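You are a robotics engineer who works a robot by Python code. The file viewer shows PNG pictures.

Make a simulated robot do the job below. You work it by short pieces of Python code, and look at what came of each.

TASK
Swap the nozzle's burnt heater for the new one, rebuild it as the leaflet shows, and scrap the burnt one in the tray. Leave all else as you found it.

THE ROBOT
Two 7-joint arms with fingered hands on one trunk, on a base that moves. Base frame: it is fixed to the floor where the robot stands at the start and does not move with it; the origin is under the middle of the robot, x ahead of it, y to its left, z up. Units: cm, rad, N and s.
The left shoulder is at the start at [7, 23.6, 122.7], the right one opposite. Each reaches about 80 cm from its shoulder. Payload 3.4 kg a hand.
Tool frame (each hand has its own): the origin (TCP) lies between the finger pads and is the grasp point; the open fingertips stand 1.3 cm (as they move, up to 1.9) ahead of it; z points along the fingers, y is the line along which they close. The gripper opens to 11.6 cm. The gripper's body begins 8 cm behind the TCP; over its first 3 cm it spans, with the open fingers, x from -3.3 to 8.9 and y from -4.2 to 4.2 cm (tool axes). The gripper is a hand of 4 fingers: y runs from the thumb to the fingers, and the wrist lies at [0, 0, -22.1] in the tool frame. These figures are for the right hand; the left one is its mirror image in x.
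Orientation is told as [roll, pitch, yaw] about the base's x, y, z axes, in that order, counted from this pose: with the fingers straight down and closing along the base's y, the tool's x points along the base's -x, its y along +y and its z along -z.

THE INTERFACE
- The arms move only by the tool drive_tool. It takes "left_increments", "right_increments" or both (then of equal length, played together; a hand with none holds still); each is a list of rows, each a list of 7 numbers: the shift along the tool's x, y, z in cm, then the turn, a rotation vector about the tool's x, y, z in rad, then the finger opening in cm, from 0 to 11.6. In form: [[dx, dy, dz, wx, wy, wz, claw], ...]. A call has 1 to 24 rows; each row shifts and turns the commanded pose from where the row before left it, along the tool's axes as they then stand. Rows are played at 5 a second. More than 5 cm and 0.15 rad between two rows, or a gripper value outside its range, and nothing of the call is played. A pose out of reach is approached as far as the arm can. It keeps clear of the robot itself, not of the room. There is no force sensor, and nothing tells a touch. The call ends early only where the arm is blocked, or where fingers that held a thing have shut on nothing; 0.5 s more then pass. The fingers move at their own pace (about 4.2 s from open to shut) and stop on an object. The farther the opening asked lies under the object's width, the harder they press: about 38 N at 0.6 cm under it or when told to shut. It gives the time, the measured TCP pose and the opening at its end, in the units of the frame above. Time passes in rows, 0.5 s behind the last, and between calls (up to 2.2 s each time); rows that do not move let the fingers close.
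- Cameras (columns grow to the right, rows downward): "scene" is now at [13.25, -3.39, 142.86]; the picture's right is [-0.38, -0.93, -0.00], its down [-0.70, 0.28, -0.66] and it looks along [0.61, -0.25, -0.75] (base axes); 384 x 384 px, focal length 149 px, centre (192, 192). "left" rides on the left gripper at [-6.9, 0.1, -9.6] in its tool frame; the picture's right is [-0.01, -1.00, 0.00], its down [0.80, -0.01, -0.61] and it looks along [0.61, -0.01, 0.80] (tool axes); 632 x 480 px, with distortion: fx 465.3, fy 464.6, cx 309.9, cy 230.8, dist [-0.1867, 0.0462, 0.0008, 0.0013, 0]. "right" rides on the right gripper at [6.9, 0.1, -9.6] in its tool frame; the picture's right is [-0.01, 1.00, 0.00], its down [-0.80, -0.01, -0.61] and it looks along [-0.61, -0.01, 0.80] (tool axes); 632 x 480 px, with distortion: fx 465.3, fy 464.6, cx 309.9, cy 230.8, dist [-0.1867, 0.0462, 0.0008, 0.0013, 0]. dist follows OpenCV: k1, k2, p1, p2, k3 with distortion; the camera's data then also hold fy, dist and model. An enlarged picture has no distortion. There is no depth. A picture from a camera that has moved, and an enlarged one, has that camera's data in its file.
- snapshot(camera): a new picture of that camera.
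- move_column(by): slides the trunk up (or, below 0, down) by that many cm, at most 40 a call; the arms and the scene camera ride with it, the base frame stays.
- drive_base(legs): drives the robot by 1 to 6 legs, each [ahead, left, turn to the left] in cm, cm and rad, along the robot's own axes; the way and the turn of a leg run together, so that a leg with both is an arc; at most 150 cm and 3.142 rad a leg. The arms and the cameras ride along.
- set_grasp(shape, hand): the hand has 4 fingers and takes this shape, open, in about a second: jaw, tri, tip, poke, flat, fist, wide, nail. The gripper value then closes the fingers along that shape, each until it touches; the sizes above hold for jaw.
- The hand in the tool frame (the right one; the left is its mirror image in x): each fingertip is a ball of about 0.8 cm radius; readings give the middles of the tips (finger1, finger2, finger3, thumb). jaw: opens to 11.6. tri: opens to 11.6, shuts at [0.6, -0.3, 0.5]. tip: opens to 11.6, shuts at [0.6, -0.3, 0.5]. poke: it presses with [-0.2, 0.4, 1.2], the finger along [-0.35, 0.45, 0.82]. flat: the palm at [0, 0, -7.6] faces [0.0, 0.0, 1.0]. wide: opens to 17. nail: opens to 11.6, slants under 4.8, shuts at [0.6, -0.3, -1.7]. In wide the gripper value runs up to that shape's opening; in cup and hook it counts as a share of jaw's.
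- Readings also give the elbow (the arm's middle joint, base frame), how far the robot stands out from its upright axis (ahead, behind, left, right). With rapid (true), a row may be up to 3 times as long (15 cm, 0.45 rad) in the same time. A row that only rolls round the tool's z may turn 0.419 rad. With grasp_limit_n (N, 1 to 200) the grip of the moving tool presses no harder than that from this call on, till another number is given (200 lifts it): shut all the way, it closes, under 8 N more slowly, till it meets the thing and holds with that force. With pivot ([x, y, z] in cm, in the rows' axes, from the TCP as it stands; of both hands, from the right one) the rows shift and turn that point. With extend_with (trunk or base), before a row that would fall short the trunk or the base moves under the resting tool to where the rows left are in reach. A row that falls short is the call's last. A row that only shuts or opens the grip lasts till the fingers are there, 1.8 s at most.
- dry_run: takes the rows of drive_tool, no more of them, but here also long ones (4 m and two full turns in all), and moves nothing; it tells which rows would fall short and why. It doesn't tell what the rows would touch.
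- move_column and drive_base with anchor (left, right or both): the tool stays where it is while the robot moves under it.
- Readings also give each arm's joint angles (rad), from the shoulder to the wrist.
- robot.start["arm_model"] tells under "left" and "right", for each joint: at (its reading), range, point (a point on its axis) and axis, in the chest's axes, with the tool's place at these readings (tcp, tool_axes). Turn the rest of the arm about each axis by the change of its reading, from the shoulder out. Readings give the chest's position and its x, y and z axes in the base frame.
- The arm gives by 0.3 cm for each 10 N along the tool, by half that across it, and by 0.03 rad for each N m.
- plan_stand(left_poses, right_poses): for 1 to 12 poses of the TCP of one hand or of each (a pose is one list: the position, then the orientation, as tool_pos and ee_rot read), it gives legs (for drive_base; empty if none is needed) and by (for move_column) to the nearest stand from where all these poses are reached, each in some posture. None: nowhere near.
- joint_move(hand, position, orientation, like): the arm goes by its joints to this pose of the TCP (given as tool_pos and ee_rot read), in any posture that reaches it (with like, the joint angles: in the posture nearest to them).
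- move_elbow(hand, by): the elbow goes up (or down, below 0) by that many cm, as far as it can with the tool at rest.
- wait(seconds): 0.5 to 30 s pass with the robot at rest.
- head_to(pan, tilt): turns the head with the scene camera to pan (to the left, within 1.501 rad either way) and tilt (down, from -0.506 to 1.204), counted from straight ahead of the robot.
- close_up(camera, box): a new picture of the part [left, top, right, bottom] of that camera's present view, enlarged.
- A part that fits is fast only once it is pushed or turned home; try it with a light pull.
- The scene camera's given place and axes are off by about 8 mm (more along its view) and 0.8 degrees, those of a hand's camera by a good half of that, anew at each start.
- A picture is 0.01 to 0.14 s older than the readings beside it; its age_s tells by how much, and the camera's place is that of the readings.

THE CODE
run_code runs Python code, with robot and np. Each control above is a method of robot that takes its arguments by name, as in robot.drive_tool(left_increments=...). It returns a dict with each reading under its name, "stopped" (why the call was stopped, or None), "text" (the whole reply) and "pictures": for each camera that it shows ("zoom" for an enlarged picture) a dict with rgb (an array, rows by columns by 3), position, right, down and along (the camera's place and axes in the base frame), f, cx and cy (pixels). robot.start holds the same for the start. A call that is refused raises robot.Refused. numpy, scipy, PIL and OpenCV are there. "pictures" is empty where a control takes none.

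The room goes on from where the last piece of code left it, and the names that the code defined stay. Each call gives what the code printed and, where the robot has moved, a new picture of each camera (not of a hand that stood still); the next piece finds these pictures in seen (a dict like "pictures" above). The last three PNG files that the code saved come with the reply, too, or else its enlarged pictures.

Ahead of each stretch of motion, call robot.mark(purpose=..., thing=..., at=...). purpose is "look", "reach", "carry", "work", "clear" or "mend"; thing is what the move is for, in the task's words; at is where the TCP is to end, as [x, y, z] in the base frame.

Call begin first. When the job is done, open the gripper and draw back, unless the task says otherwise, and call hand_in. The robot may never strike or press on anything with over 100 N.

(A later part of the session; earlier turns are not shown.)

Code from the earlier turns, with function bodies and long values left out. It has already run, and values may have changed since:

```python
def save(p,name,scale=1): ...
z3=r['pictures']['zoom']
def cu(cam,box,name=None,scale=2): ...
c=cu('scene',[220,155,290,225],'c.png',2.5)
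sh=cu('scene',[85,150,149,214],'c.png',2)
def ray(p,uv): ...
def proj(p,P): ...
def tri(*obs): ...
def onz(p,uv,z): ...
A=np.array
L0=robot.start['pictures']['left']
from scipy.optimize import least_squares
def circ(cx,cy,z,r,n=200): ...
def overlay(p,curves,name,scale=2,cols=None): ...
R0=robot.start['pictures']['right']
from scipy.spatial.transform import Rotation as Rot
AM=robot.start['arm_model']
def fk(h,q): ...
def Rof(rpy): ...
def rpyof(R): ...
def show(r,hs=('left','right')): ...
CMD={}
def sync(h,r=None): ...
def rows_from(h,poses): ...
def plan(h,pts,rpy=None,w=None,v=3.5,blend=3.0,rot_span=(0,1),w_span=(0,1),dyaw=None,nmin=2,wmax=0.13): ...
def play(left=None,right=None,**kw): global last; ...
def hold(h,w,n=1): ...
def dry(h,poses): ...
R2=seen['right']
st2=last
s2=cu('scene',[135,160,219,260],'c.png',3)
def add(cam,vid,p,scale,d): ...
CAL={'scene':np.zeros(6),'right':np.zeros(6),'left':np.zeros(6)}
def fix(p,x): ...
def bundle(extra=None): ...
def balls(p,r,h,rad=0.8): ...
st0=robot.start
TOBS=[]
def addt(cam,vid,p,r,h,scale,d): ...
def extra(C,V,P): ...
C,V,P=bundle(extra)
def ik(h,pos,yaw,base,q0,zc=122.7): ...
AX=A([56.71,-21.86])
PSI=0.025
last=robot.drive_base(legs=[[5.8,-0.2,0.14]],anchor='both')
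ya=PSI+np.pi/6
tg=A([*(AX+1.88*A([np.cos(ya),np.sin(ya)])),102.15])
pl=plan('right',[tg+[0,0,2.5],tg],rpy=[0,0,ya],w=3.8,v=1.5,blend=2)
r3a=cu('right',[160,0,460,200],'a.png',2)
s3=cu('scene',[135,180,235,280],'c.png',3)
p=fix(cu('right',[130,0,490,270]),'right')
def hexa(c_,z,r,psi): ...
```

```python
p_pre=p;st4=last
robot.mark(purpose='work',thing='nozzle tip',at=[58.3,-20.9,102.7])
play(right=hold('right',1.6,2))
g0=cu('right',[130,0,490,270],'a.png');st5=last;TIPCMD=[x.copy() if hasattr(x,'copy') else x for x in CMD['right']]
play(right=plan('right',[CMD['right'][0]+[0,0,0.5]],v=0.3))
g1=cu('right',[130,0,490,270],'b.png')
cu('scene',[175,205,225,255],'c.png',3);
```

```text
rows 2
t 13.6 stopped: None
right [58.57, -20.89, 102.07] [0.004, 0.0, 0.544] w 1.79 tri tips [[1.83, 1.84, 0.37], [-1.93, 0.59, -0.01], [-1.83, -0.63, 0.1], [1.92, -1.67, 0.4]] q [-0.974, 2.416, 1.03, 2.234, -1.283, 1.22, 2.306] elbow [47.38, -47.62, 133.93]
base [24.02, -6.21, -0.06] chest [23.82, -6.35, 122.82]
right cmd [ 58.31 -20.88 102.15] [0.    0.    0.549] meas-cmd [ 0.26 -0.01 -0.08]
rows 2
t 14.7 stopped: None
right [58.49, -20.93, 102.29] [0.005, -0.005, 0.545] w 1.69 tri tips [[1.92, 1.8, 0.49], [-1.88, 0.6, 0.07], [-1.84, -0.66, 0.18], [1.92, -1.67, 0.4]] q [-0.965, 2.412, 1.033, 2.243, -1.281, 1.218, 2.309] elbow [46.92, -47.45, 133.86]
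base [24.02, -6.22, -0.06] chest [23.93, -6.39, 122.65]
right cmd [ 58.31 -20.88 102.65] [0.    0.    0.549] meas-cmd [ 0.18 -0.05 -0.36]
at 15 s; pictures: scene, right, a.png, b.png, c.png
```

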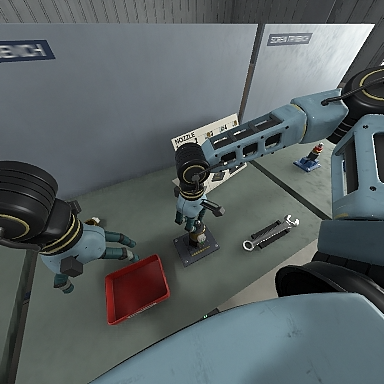

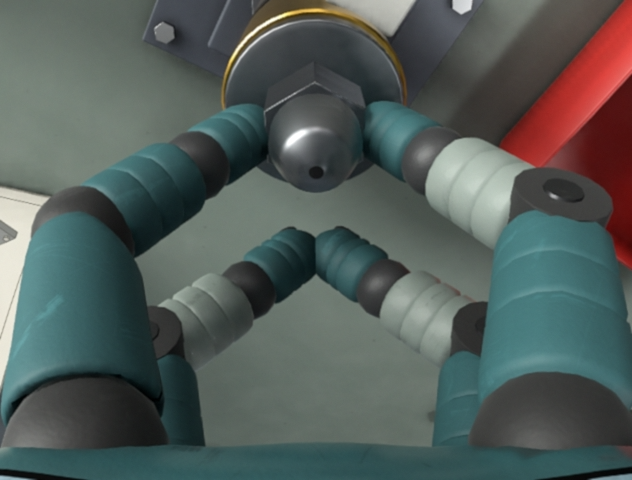

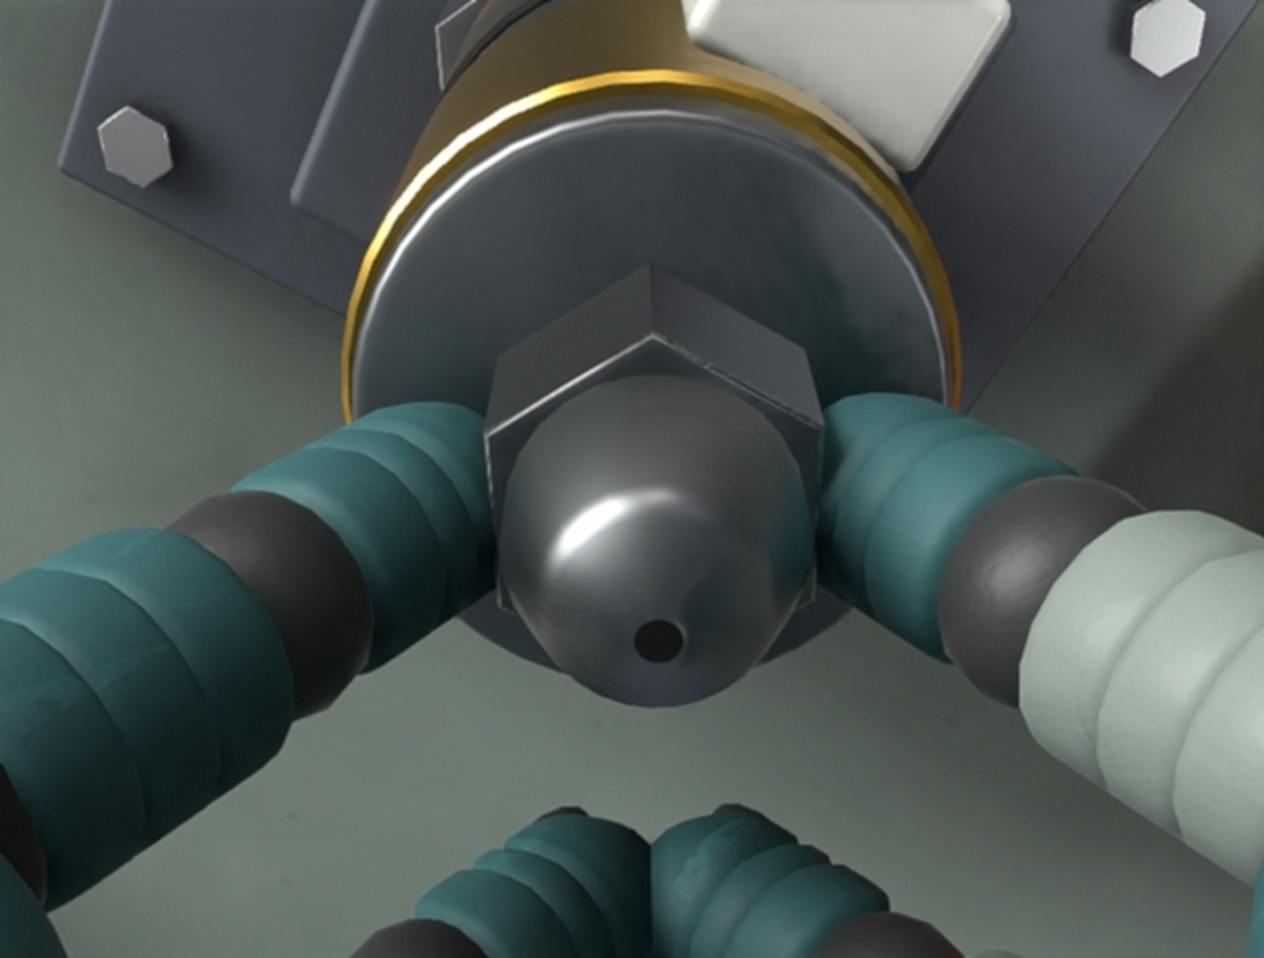

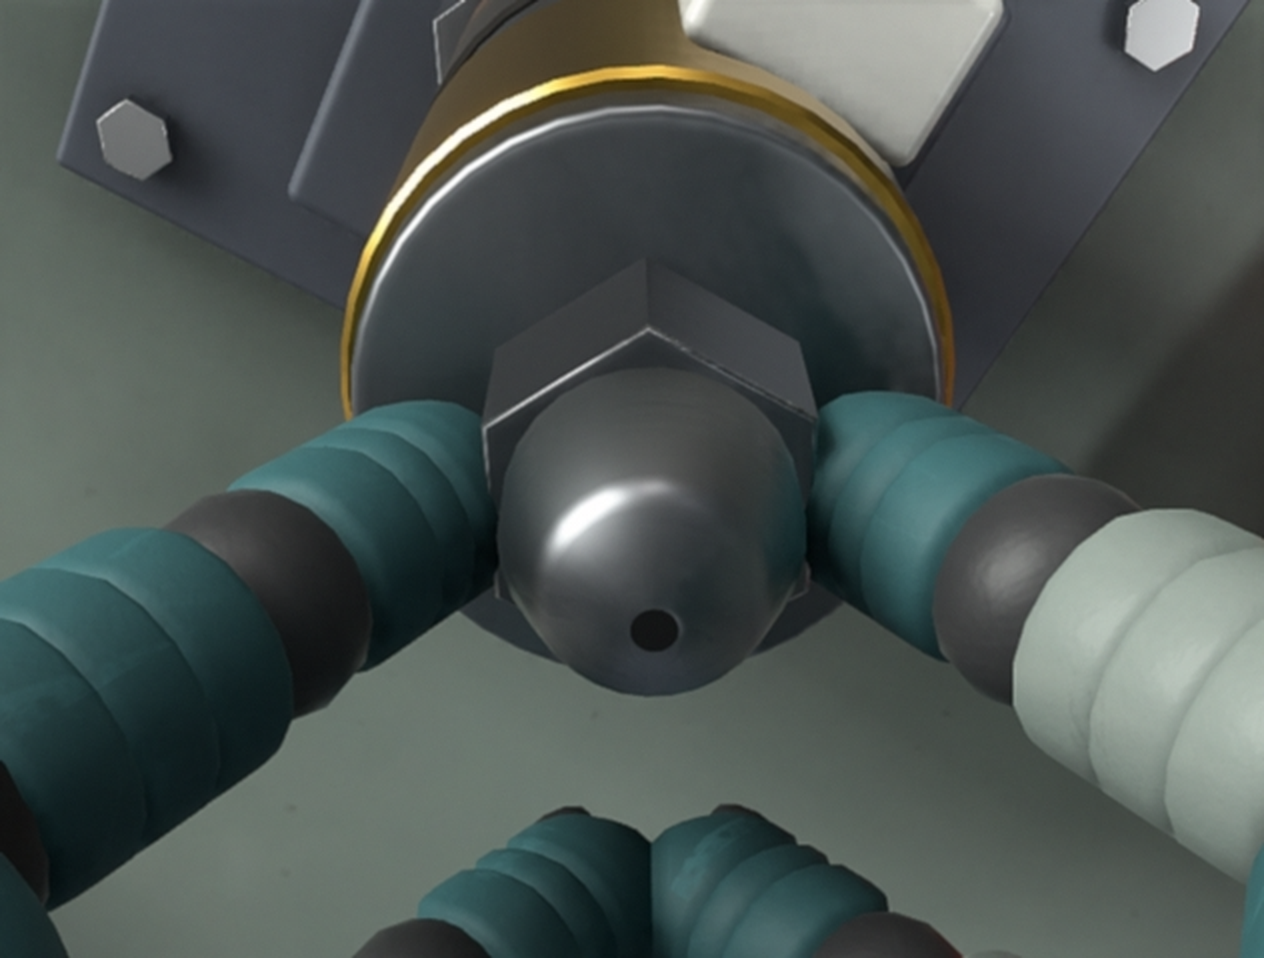

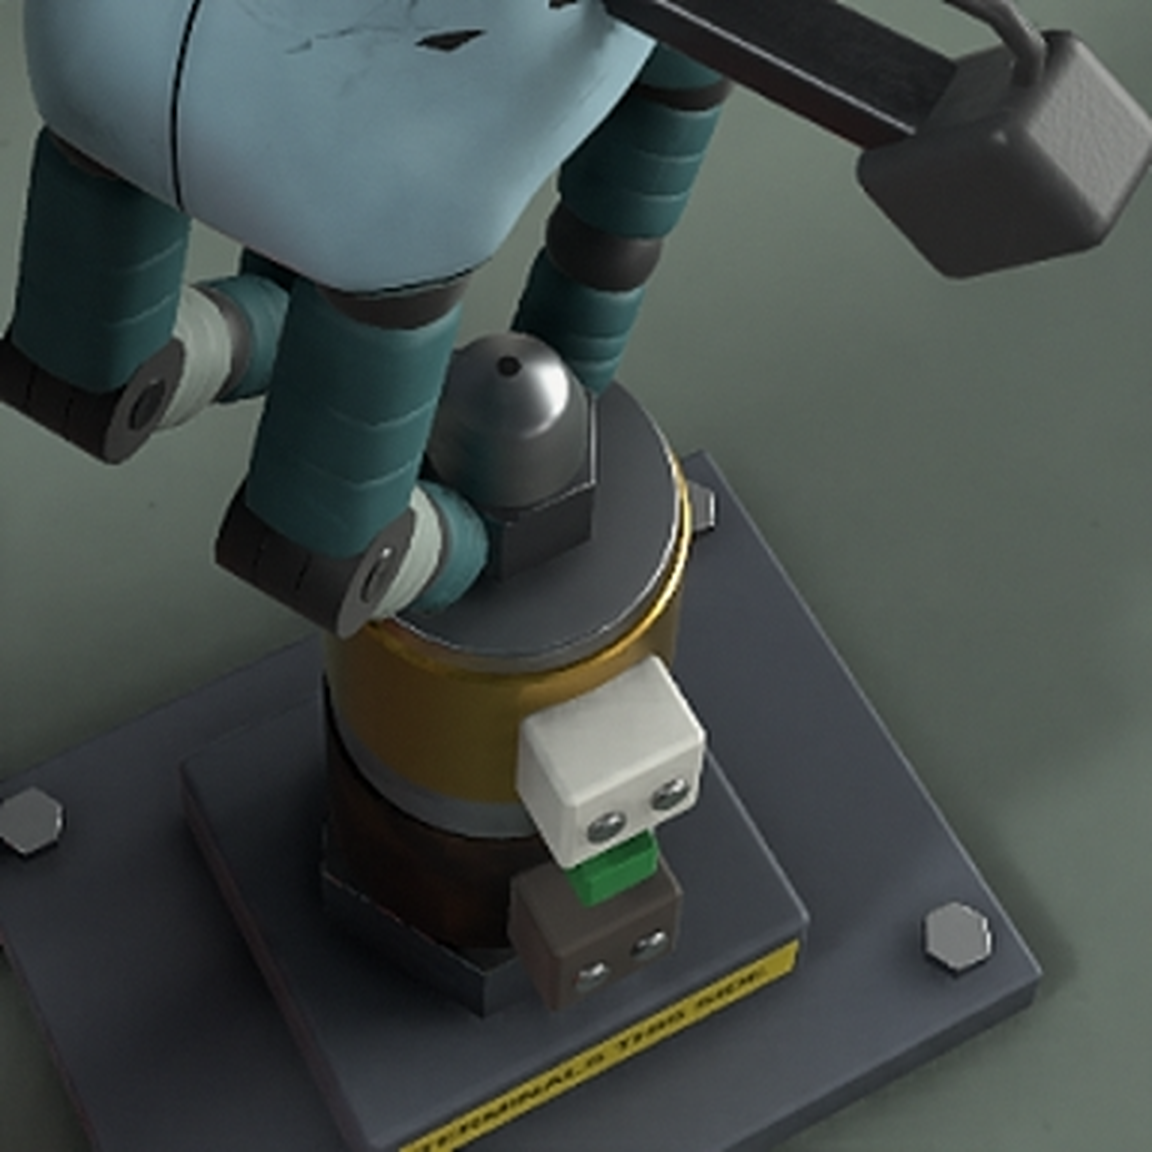

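```python
def turn(h,piv,dyaw,dz=0,step=0.14,w=None,zfirst=False):
    p0,R0_,w0=CMD[h];n=max(1,int(np.ceil(abs(dyaw)/step)));c_=p0+R0_@A(piv,float);out=[]
    for k in range(1,n+1):
        Rz=Rot.from_euler('z',dyaw*k/n).as_matrix()
        out.append((c_+Rz@(p0-c_)+[0,0,dz*(1 if zfirst else k/n)],Rz@R0_,w0 if w is None else w))
    return out
robot.mark(purpose='work',thing='nozzle tip',at=[57.8,-20.3,102.1])
play(right=turn('right',[1.95,0,0],0.36,dz=-0.6,step=0.09,zfirst=True))
g2=cu('right',[130,0,490,270],'b.png')
cu('scene',[175,205,225,255],'c.png',3);
```

```text
rows 4
t 16.1 stopped: None
right [57.94, -20.29, 102.05] [0.001, 0.002, 0.911] w 1.83 tri tips [[1.9, 1.69, 0.39], [-1.94, 0.45, -0.04], [-1.89, -0.61, 0.03], [1.92, -1.67, 0.4]] q [-0.993, 2.421, 1.063, 2.246, -1.292, 1.236, 1.969] elbow [47.77, -47.48, 133.37]
base [24.02, -6.21, -0.06] chest [23.87, -6.26, 122.63]
right cmd [ 57.85 -20.36 102.05] [0.    0.    0.909] meas-cmd [ 0.09  0.07 -0.  ]
at 16 s; pictures: scene, right, b.png, c.png
```

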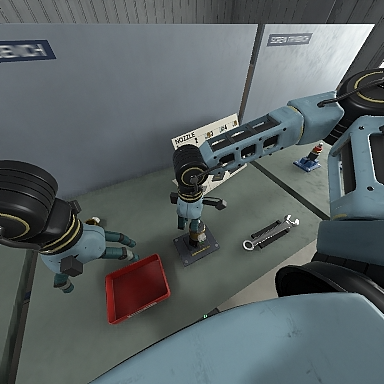

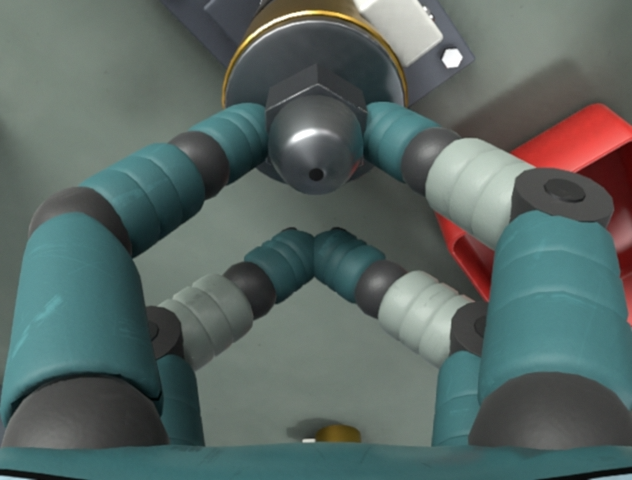

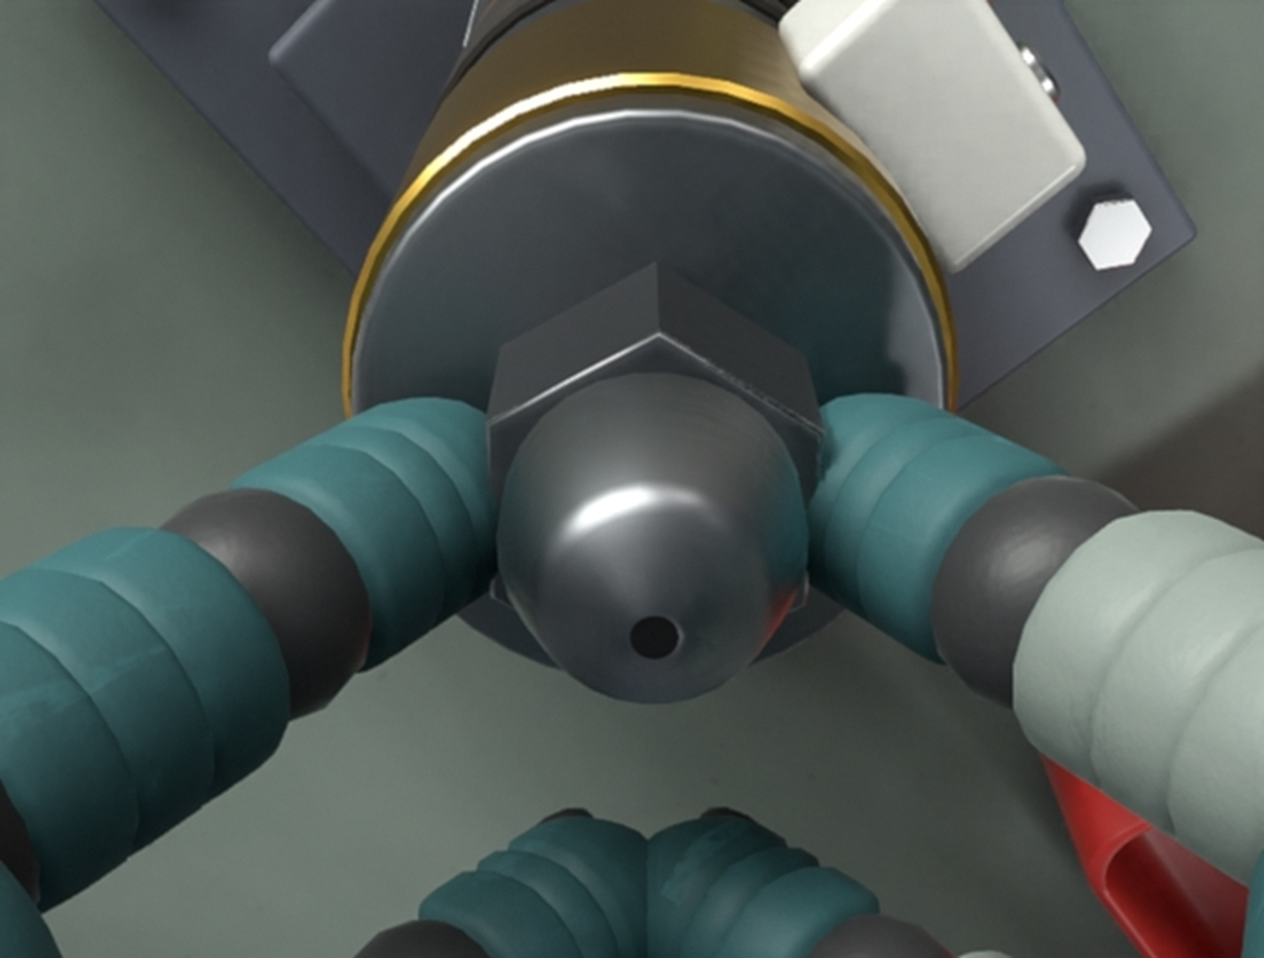

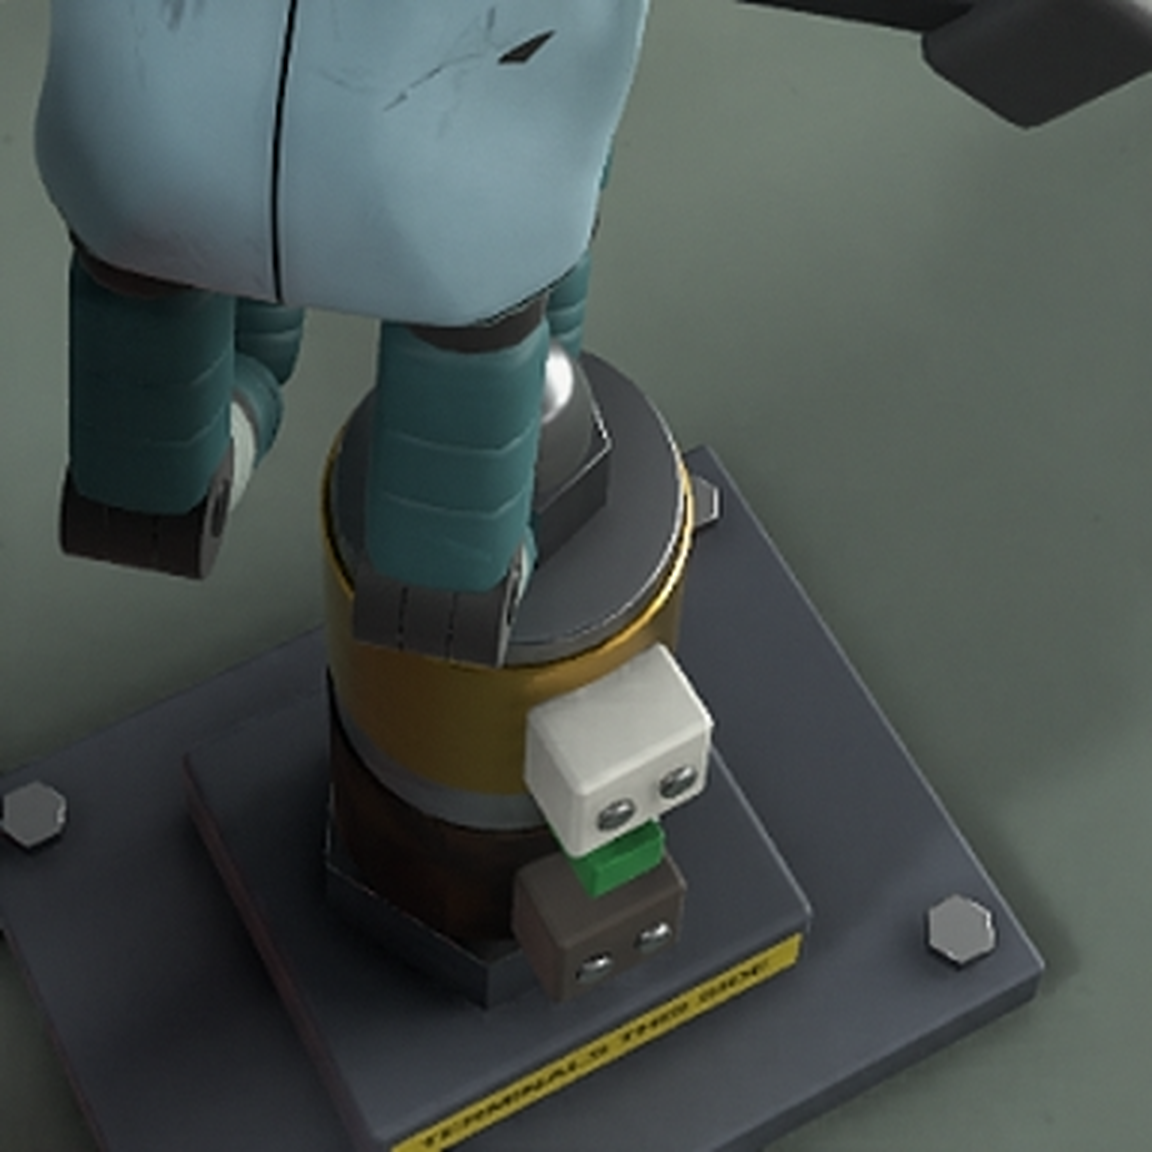

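```python
robot.mark(purpose='work',thing='nozzle tip',at=[55.4,-20.4,102.35])
pl=turn('right',[1.95,0,0],1.4,dz=0.3,step=0.14)
t=robot.dry_run(right_increments=rows_from('right',pl))['text'];print(t)
if t.startswith('every'):
    play(right=pl)
    g3=cu('right',[130,0,490,270],'b.png')
    cu('scene',[175,205,225,255],'c.png',3);
```

```text
every row is in reach
right fingertips at the last pose, as now bent (base frame): [[55.4, -23.0, 101.9], [53.7, -19.3, 102.3], [54.6, -18.6, 102.3], [57.9, -20.7, 101.9]]
rows 10
t 18.8 stopped: None
right [55.41, -20.4, 102.18] [0.004, -0.004, 2.312] w 1.83 tri tips [[1.9, 1.69, 0.39], [-1.83, 0.62, 0.16], [-1.91, -0.63, 0.09], [1.74, -1.64, 0.41]] q [-0.956, 2.393, 1.052, 2.339, -1.288, 1.225, 0.625] elbow [47.09, -47.91, 134.11]
base [24.02, -6.21, -0.06] chest [23.83, -6.27, 122.67]
right cmd [ 55.34 -20.45 102.35] [0.    0.    2.309] meas-cmd [ 0.07  0.05 -0.17]
at 19 s; pictures: scene, right, b.png, c.png
```

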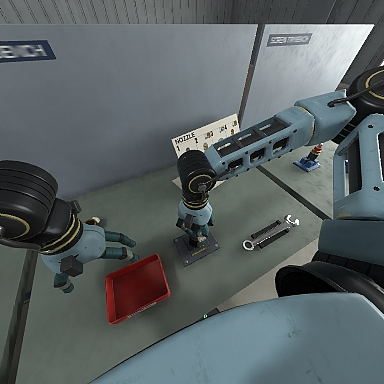

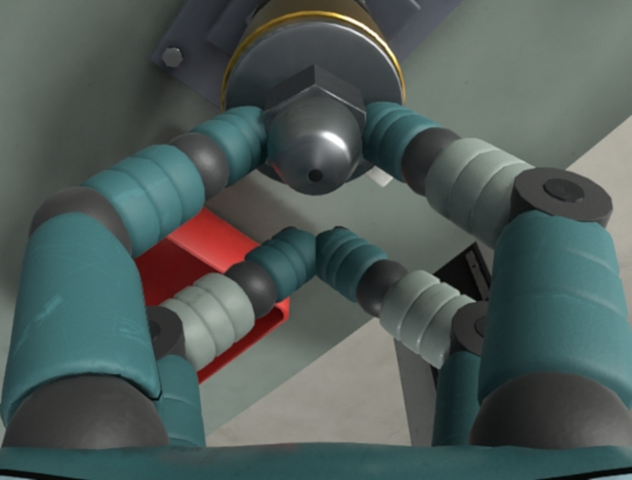

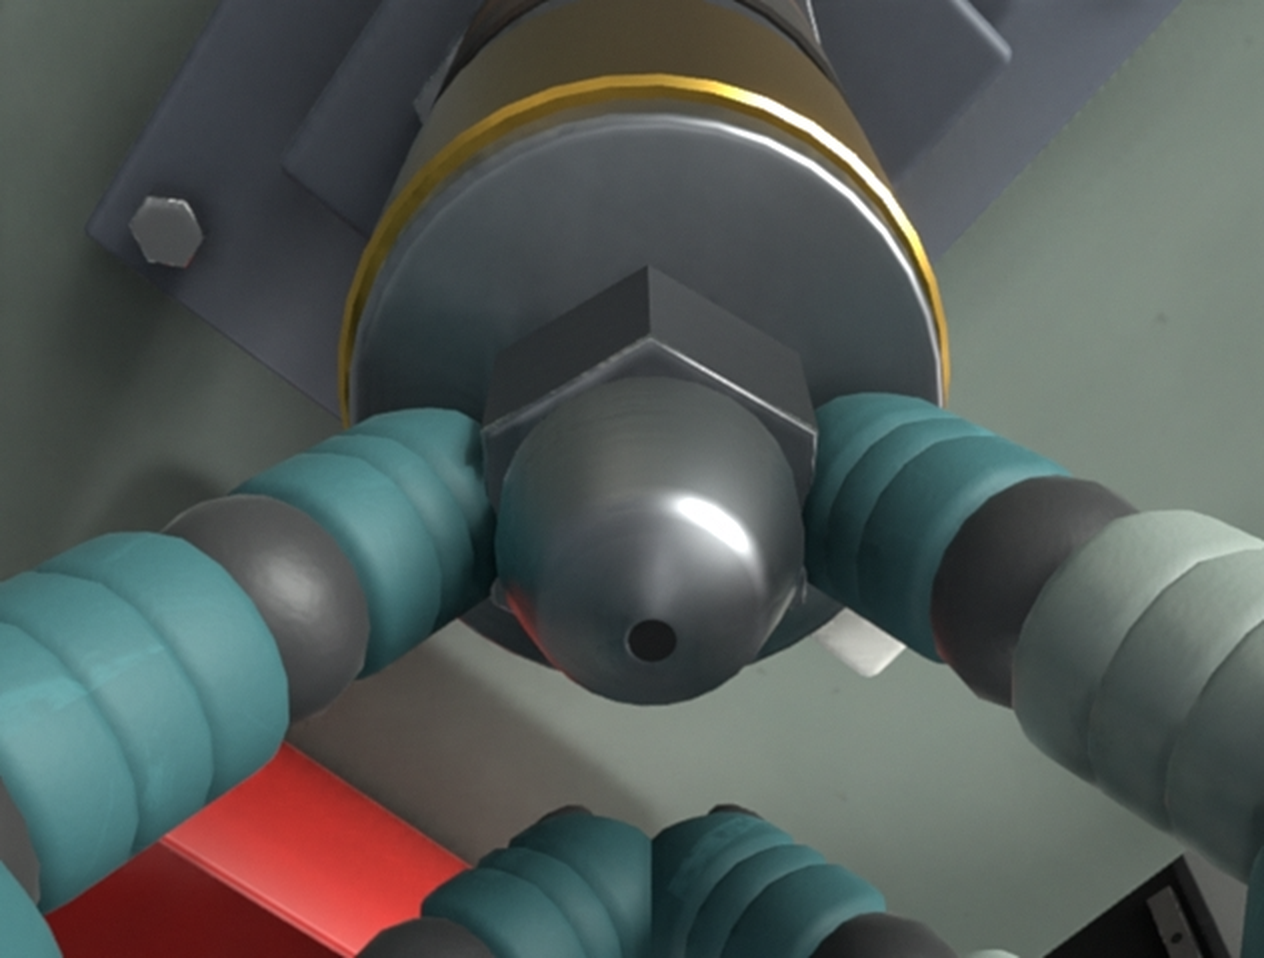

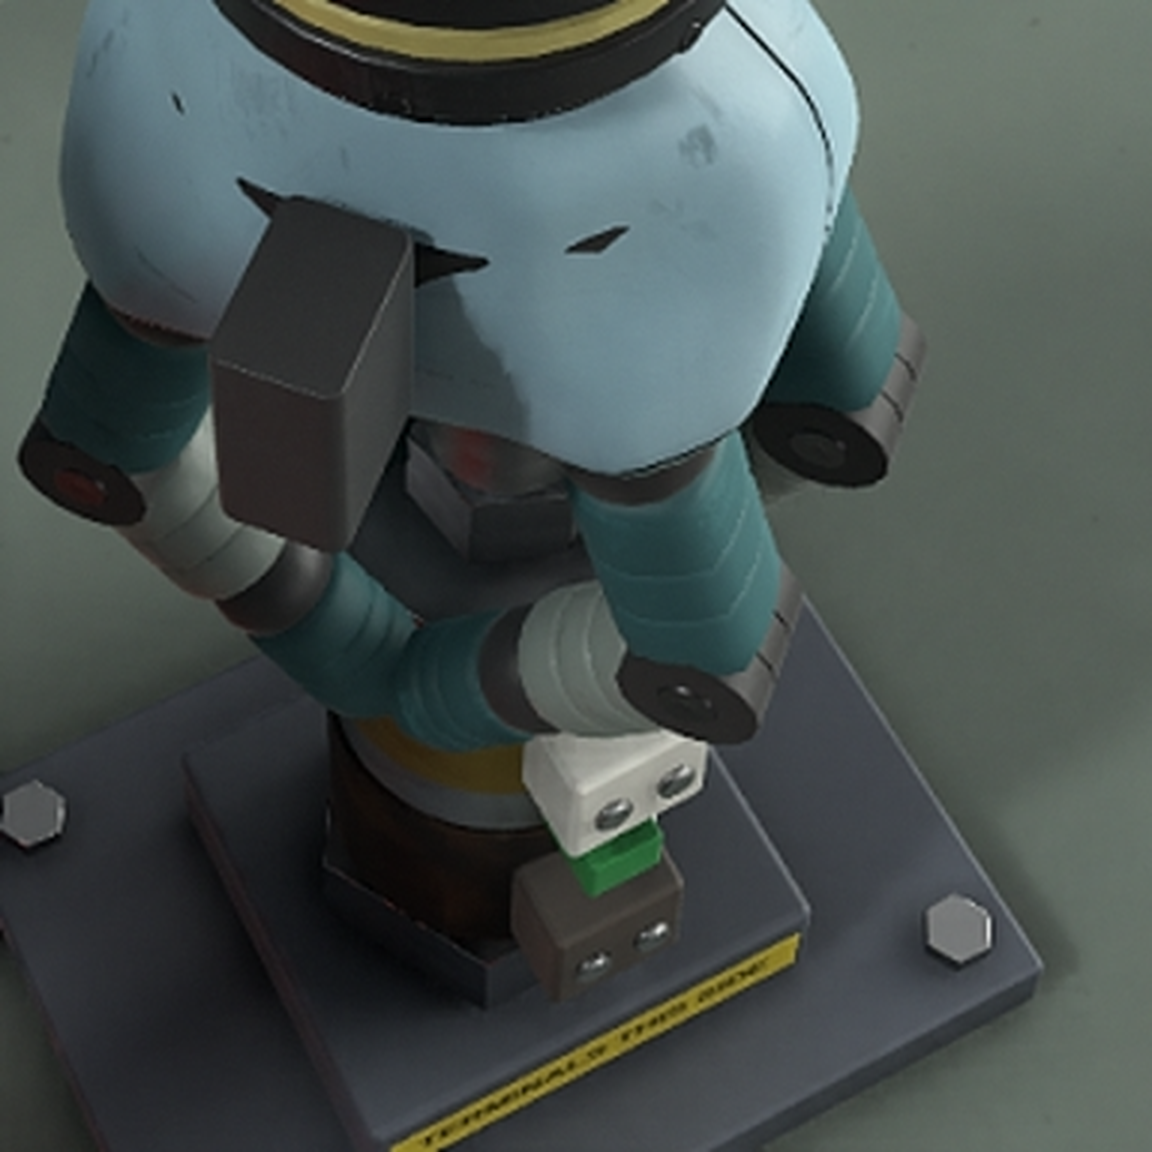

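```python
def go(left=None,right=None,**kw):
    args={h+'_increments':rows_from(h,x[:24]) for h,x in (('left',left),('right',right)) if x}
    t=robot.dry_run(**args)['text']
    if not t.startswith('every'): print('NOT PLAYED:',t); raise RuntimeError('dry run failed')
    return play(left=left,right=right,**kw)
robot.mark(purpose='work',thing='nozzle tip',at=[55.3,-23.3,102.5])
go(right=turn('right',[1.95,0,0],1.68,dz=0.12,step=0.14))
g4=cu('right',[130,0,490,270],'b.png')
cu('scene',[175,205,225,255],'c.png',3);
```

```text
rows 12
t 21.7 stopped: None
right [55.5, -23.31, 102.19] [0.002, -0.005, -2.295] w 1.83 tri tips [[1.9, 1.69, 0.39], [-1.86, 0.69, -0.06], [-1.91, -0.63, 0.09], [1.74, -1.64, 0.41]] q [-0.88, 2.297, 0.965, 2.375, -1.295, 1.232, -1.129] elbow [44.36, -50.03, 134.18]
base [24.02, -6.22, -0.06] chest [23.86, -6.39, 122.57]
right cmd [ 55.36 -23.36 102.47] [ 0.     0.    -2.295] meas-cmd [ 0.14  0.05 -0.28]
at 22 s; pictures: scene, right, b.png, c.png
```

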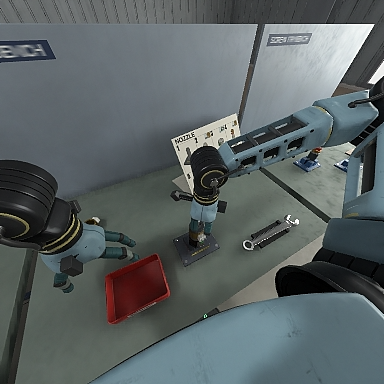

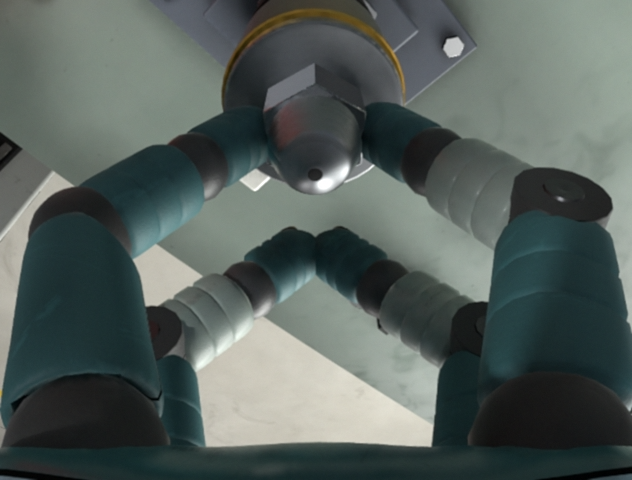

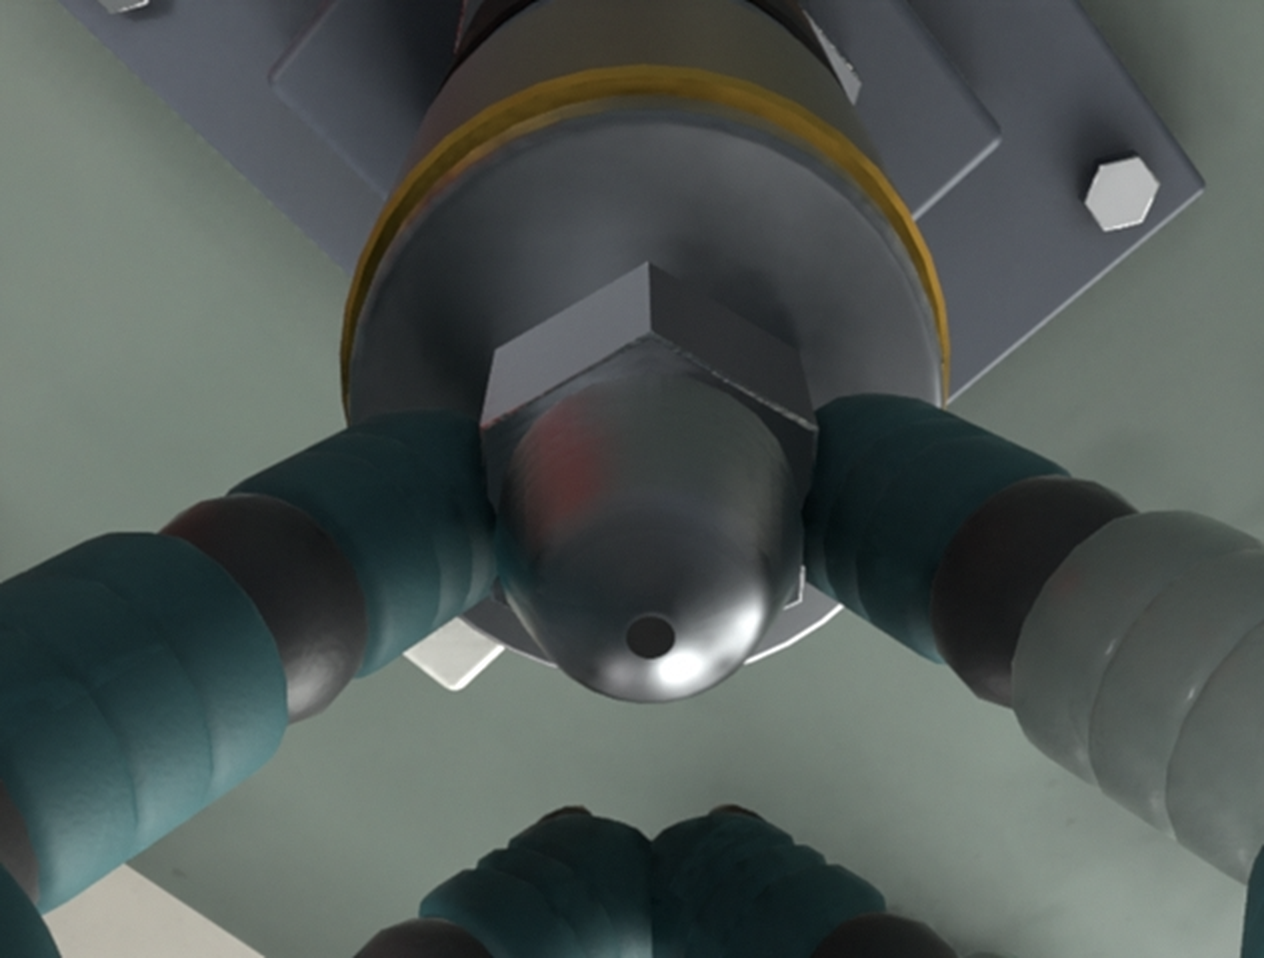

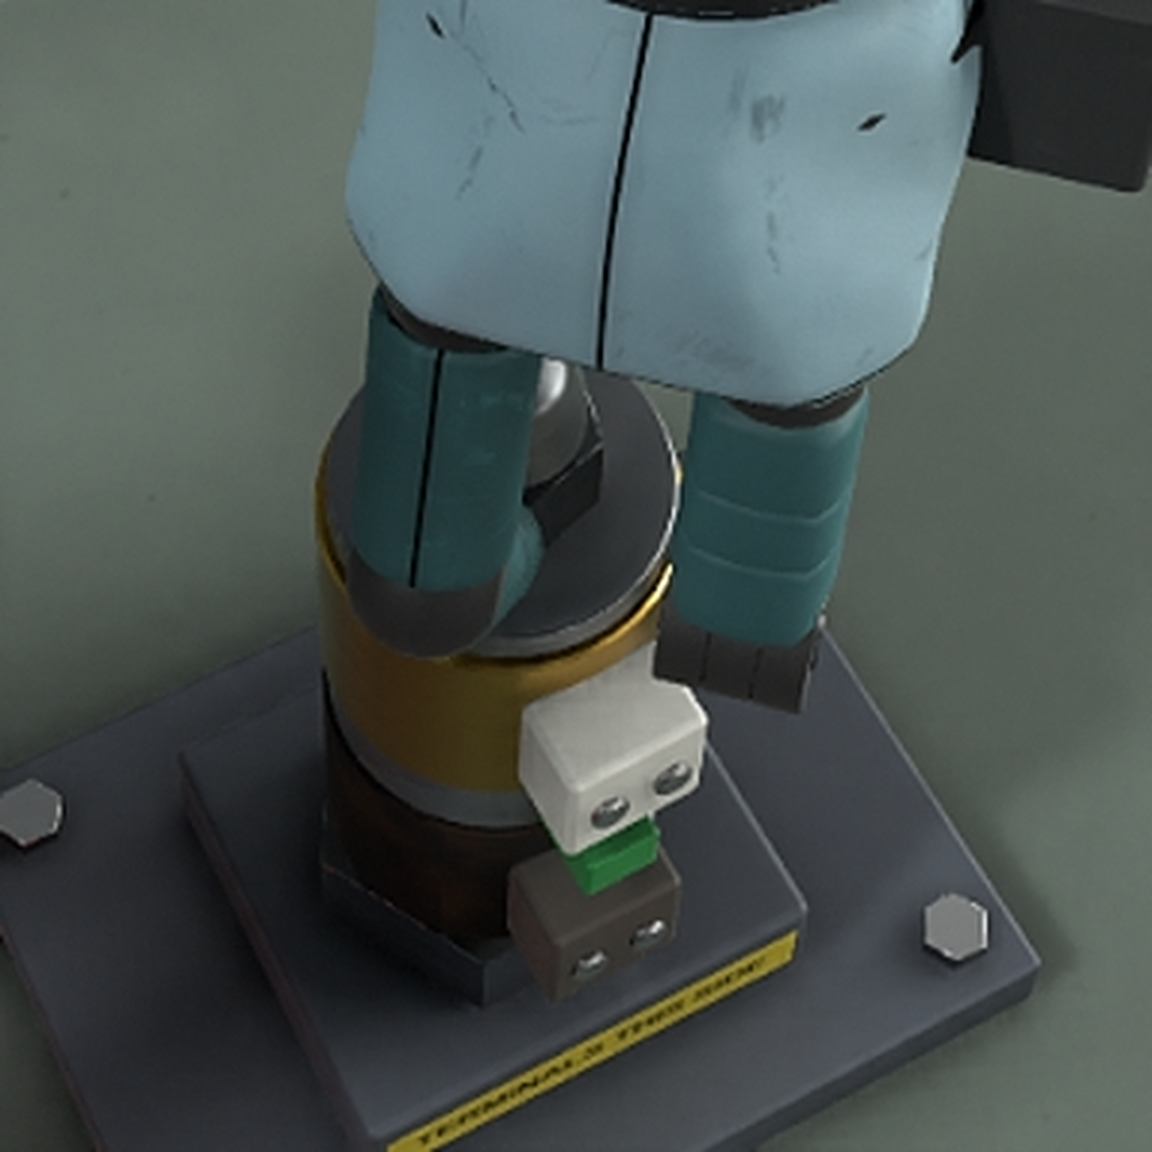

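```python
robot.mark(purpose='work',thing='nozzle tip',at=[58.3,-23.0,102.55])
go(right=turn('right',[1.95,0,0],1.75,dz=0.07,step=0.146))
g5=cu('right',[130,0,490,270],'b.png')
cu('scene',[175,205,225,255],'c.png',3);
```

```text
rows 12
t 24.7 stopped: None
right [58.33, -23.02, 102.51] [-0.004, 0.002, -0.546] w 1.82 tri tips [[1.88, 1.78, 0.38], [-1.86, 0.69, -0.06], [-1.91, -0.63, 0.09], [1.91, -1.72, 0.38]] q [-0.925, 2.347, 0.986, 2.258, -1.278, 1.236, -2.943] elbow [45.92, -49.28, 134.15]
base [24.02, -6.21, -0.06] chest [23.93, -6.27, 122.71]
right cmd [ 58.32 -22.91 102.54] [ 0.     0.    -0.545] meas-cmd [ 0.01 -0.11 -0.03]
at 25 s; pictures: scene, right, b.png, c.png
```

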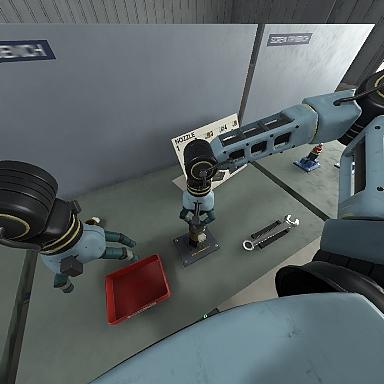

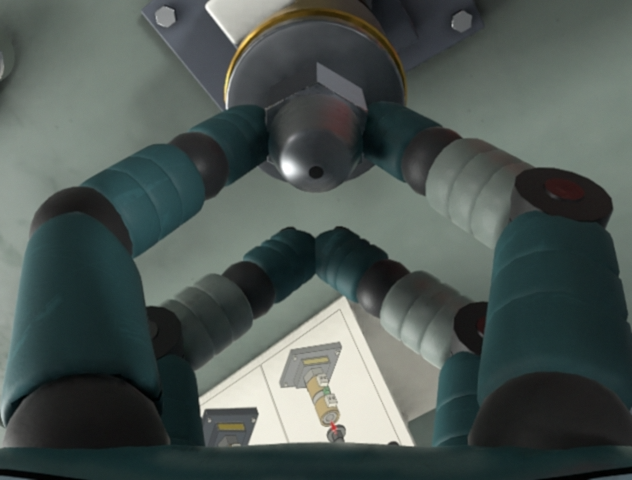

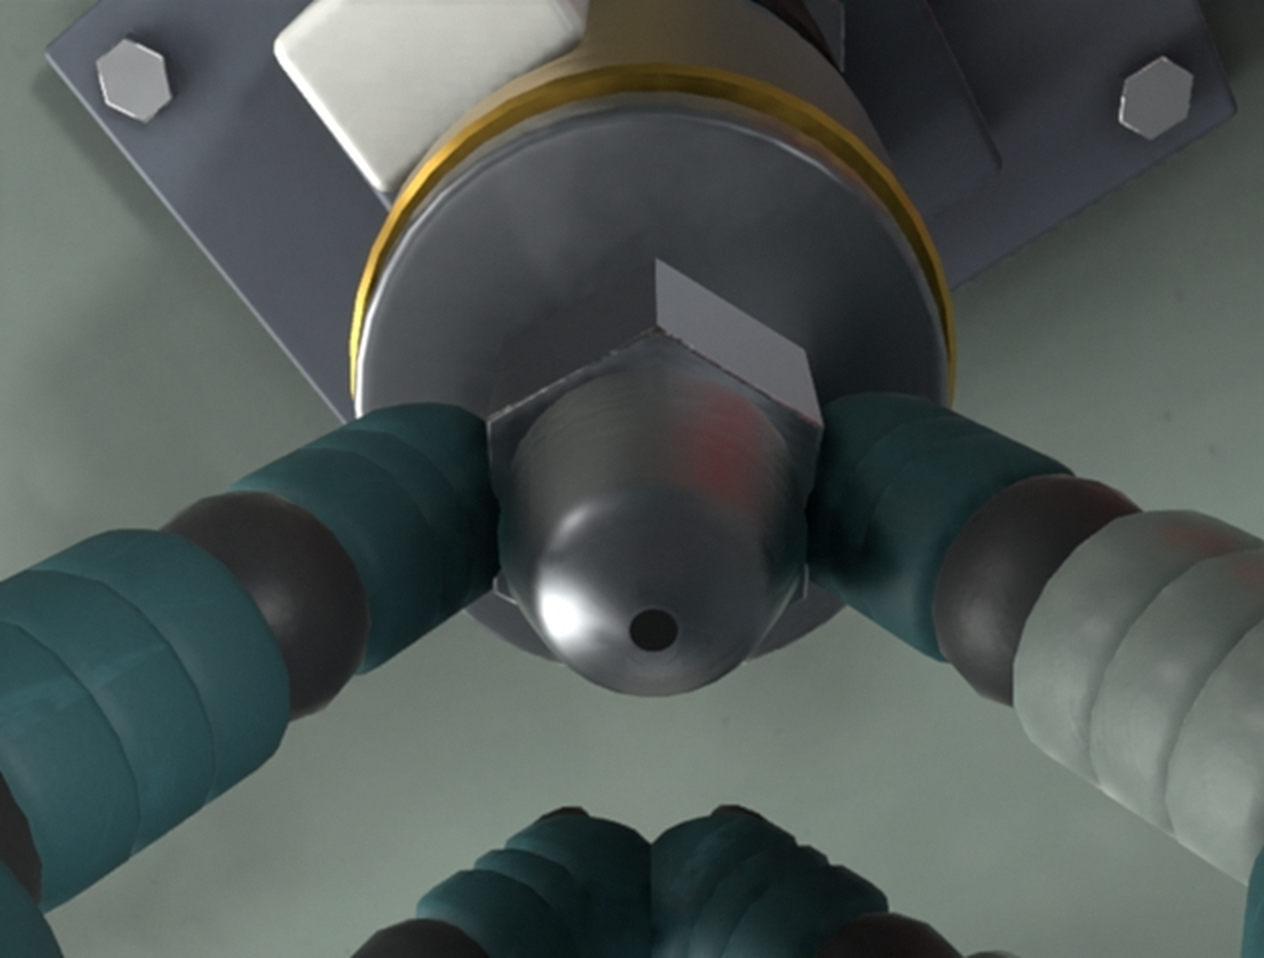

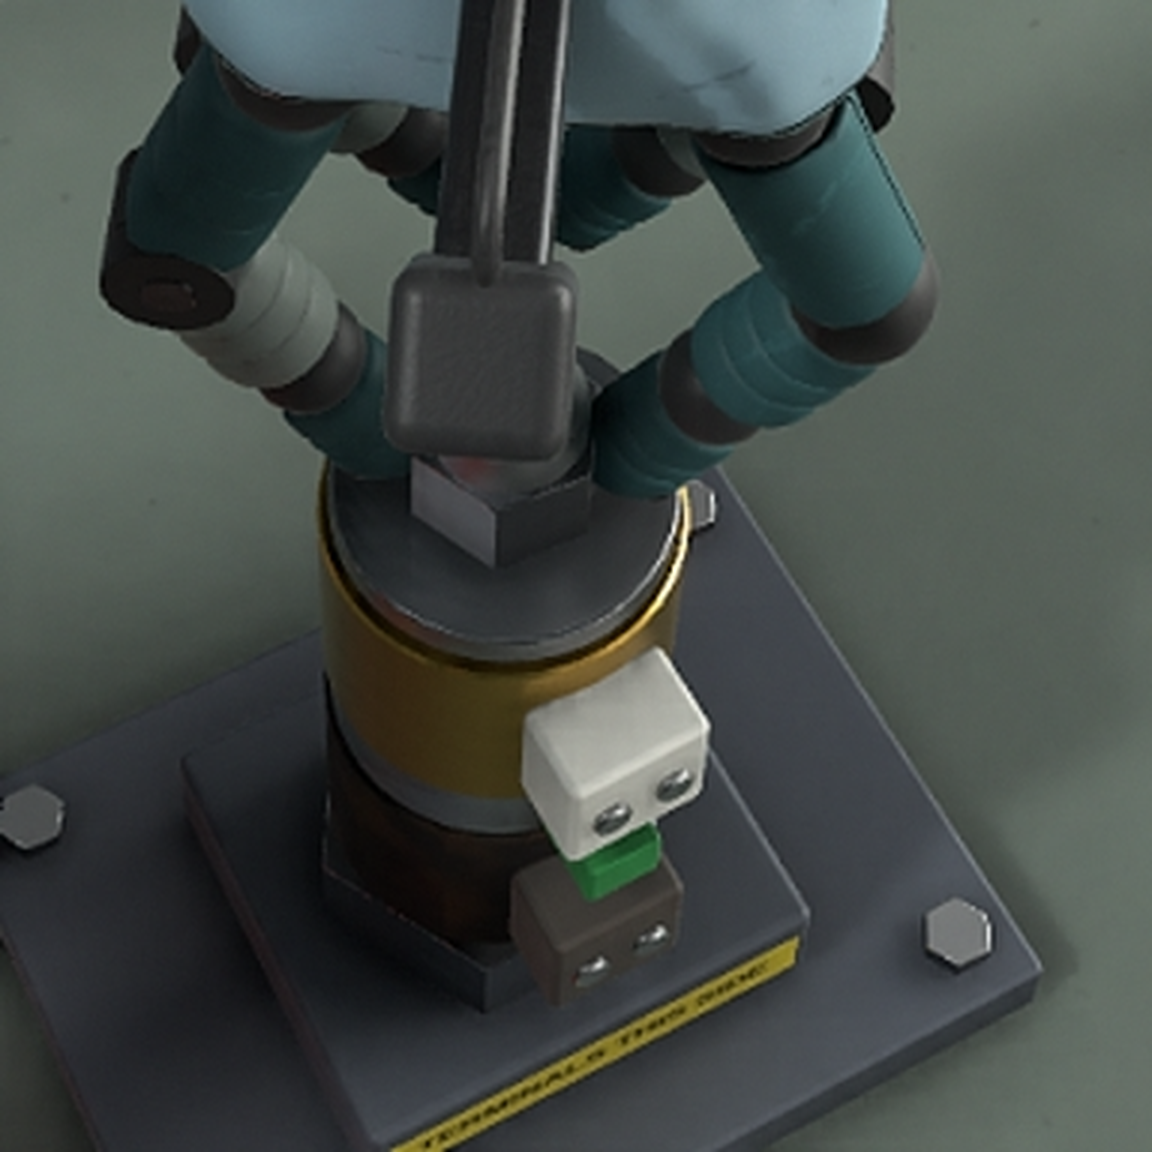

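```python
robot.mark(purpose='work',thing='nozzle tip',at=[58.3,-22.9,102.85])
go(right=plan('right',[CMD['right'][0]+[0,0,0.3]],v=0.3))
g6=cu('right',[130,0,490,270],'b.png')
cu('scene',[175,205,225,255],'c.png',3);
```

```text
rows 2
t 25.4 stopped: None
right [58.41, -22.85, 102.53] [-0.002, 0.002, -0.546] w 1.82 tri tips [[1.92, 1.78, 0.53], [-1.86, 0.69, -0.06], [-1.91, -0.63, 0.09], [1.91, -1.72, 0.38]] q [-0.923, 2.347, 0.988, 2.258, -1.276, 1.236, -2.941] elbow [45.92, -49.28, 134.15]
base [24.02, -6.21, -0.06] chest [23.94, -6.29, 122.7]
right cmd [ 58.32 -22.91 102.84] [ 0.     0.    -0.545] meas-cmd [ 0.09  0.06 -0.31]
at 25 s; pictures: scene, b.png, c.png
```

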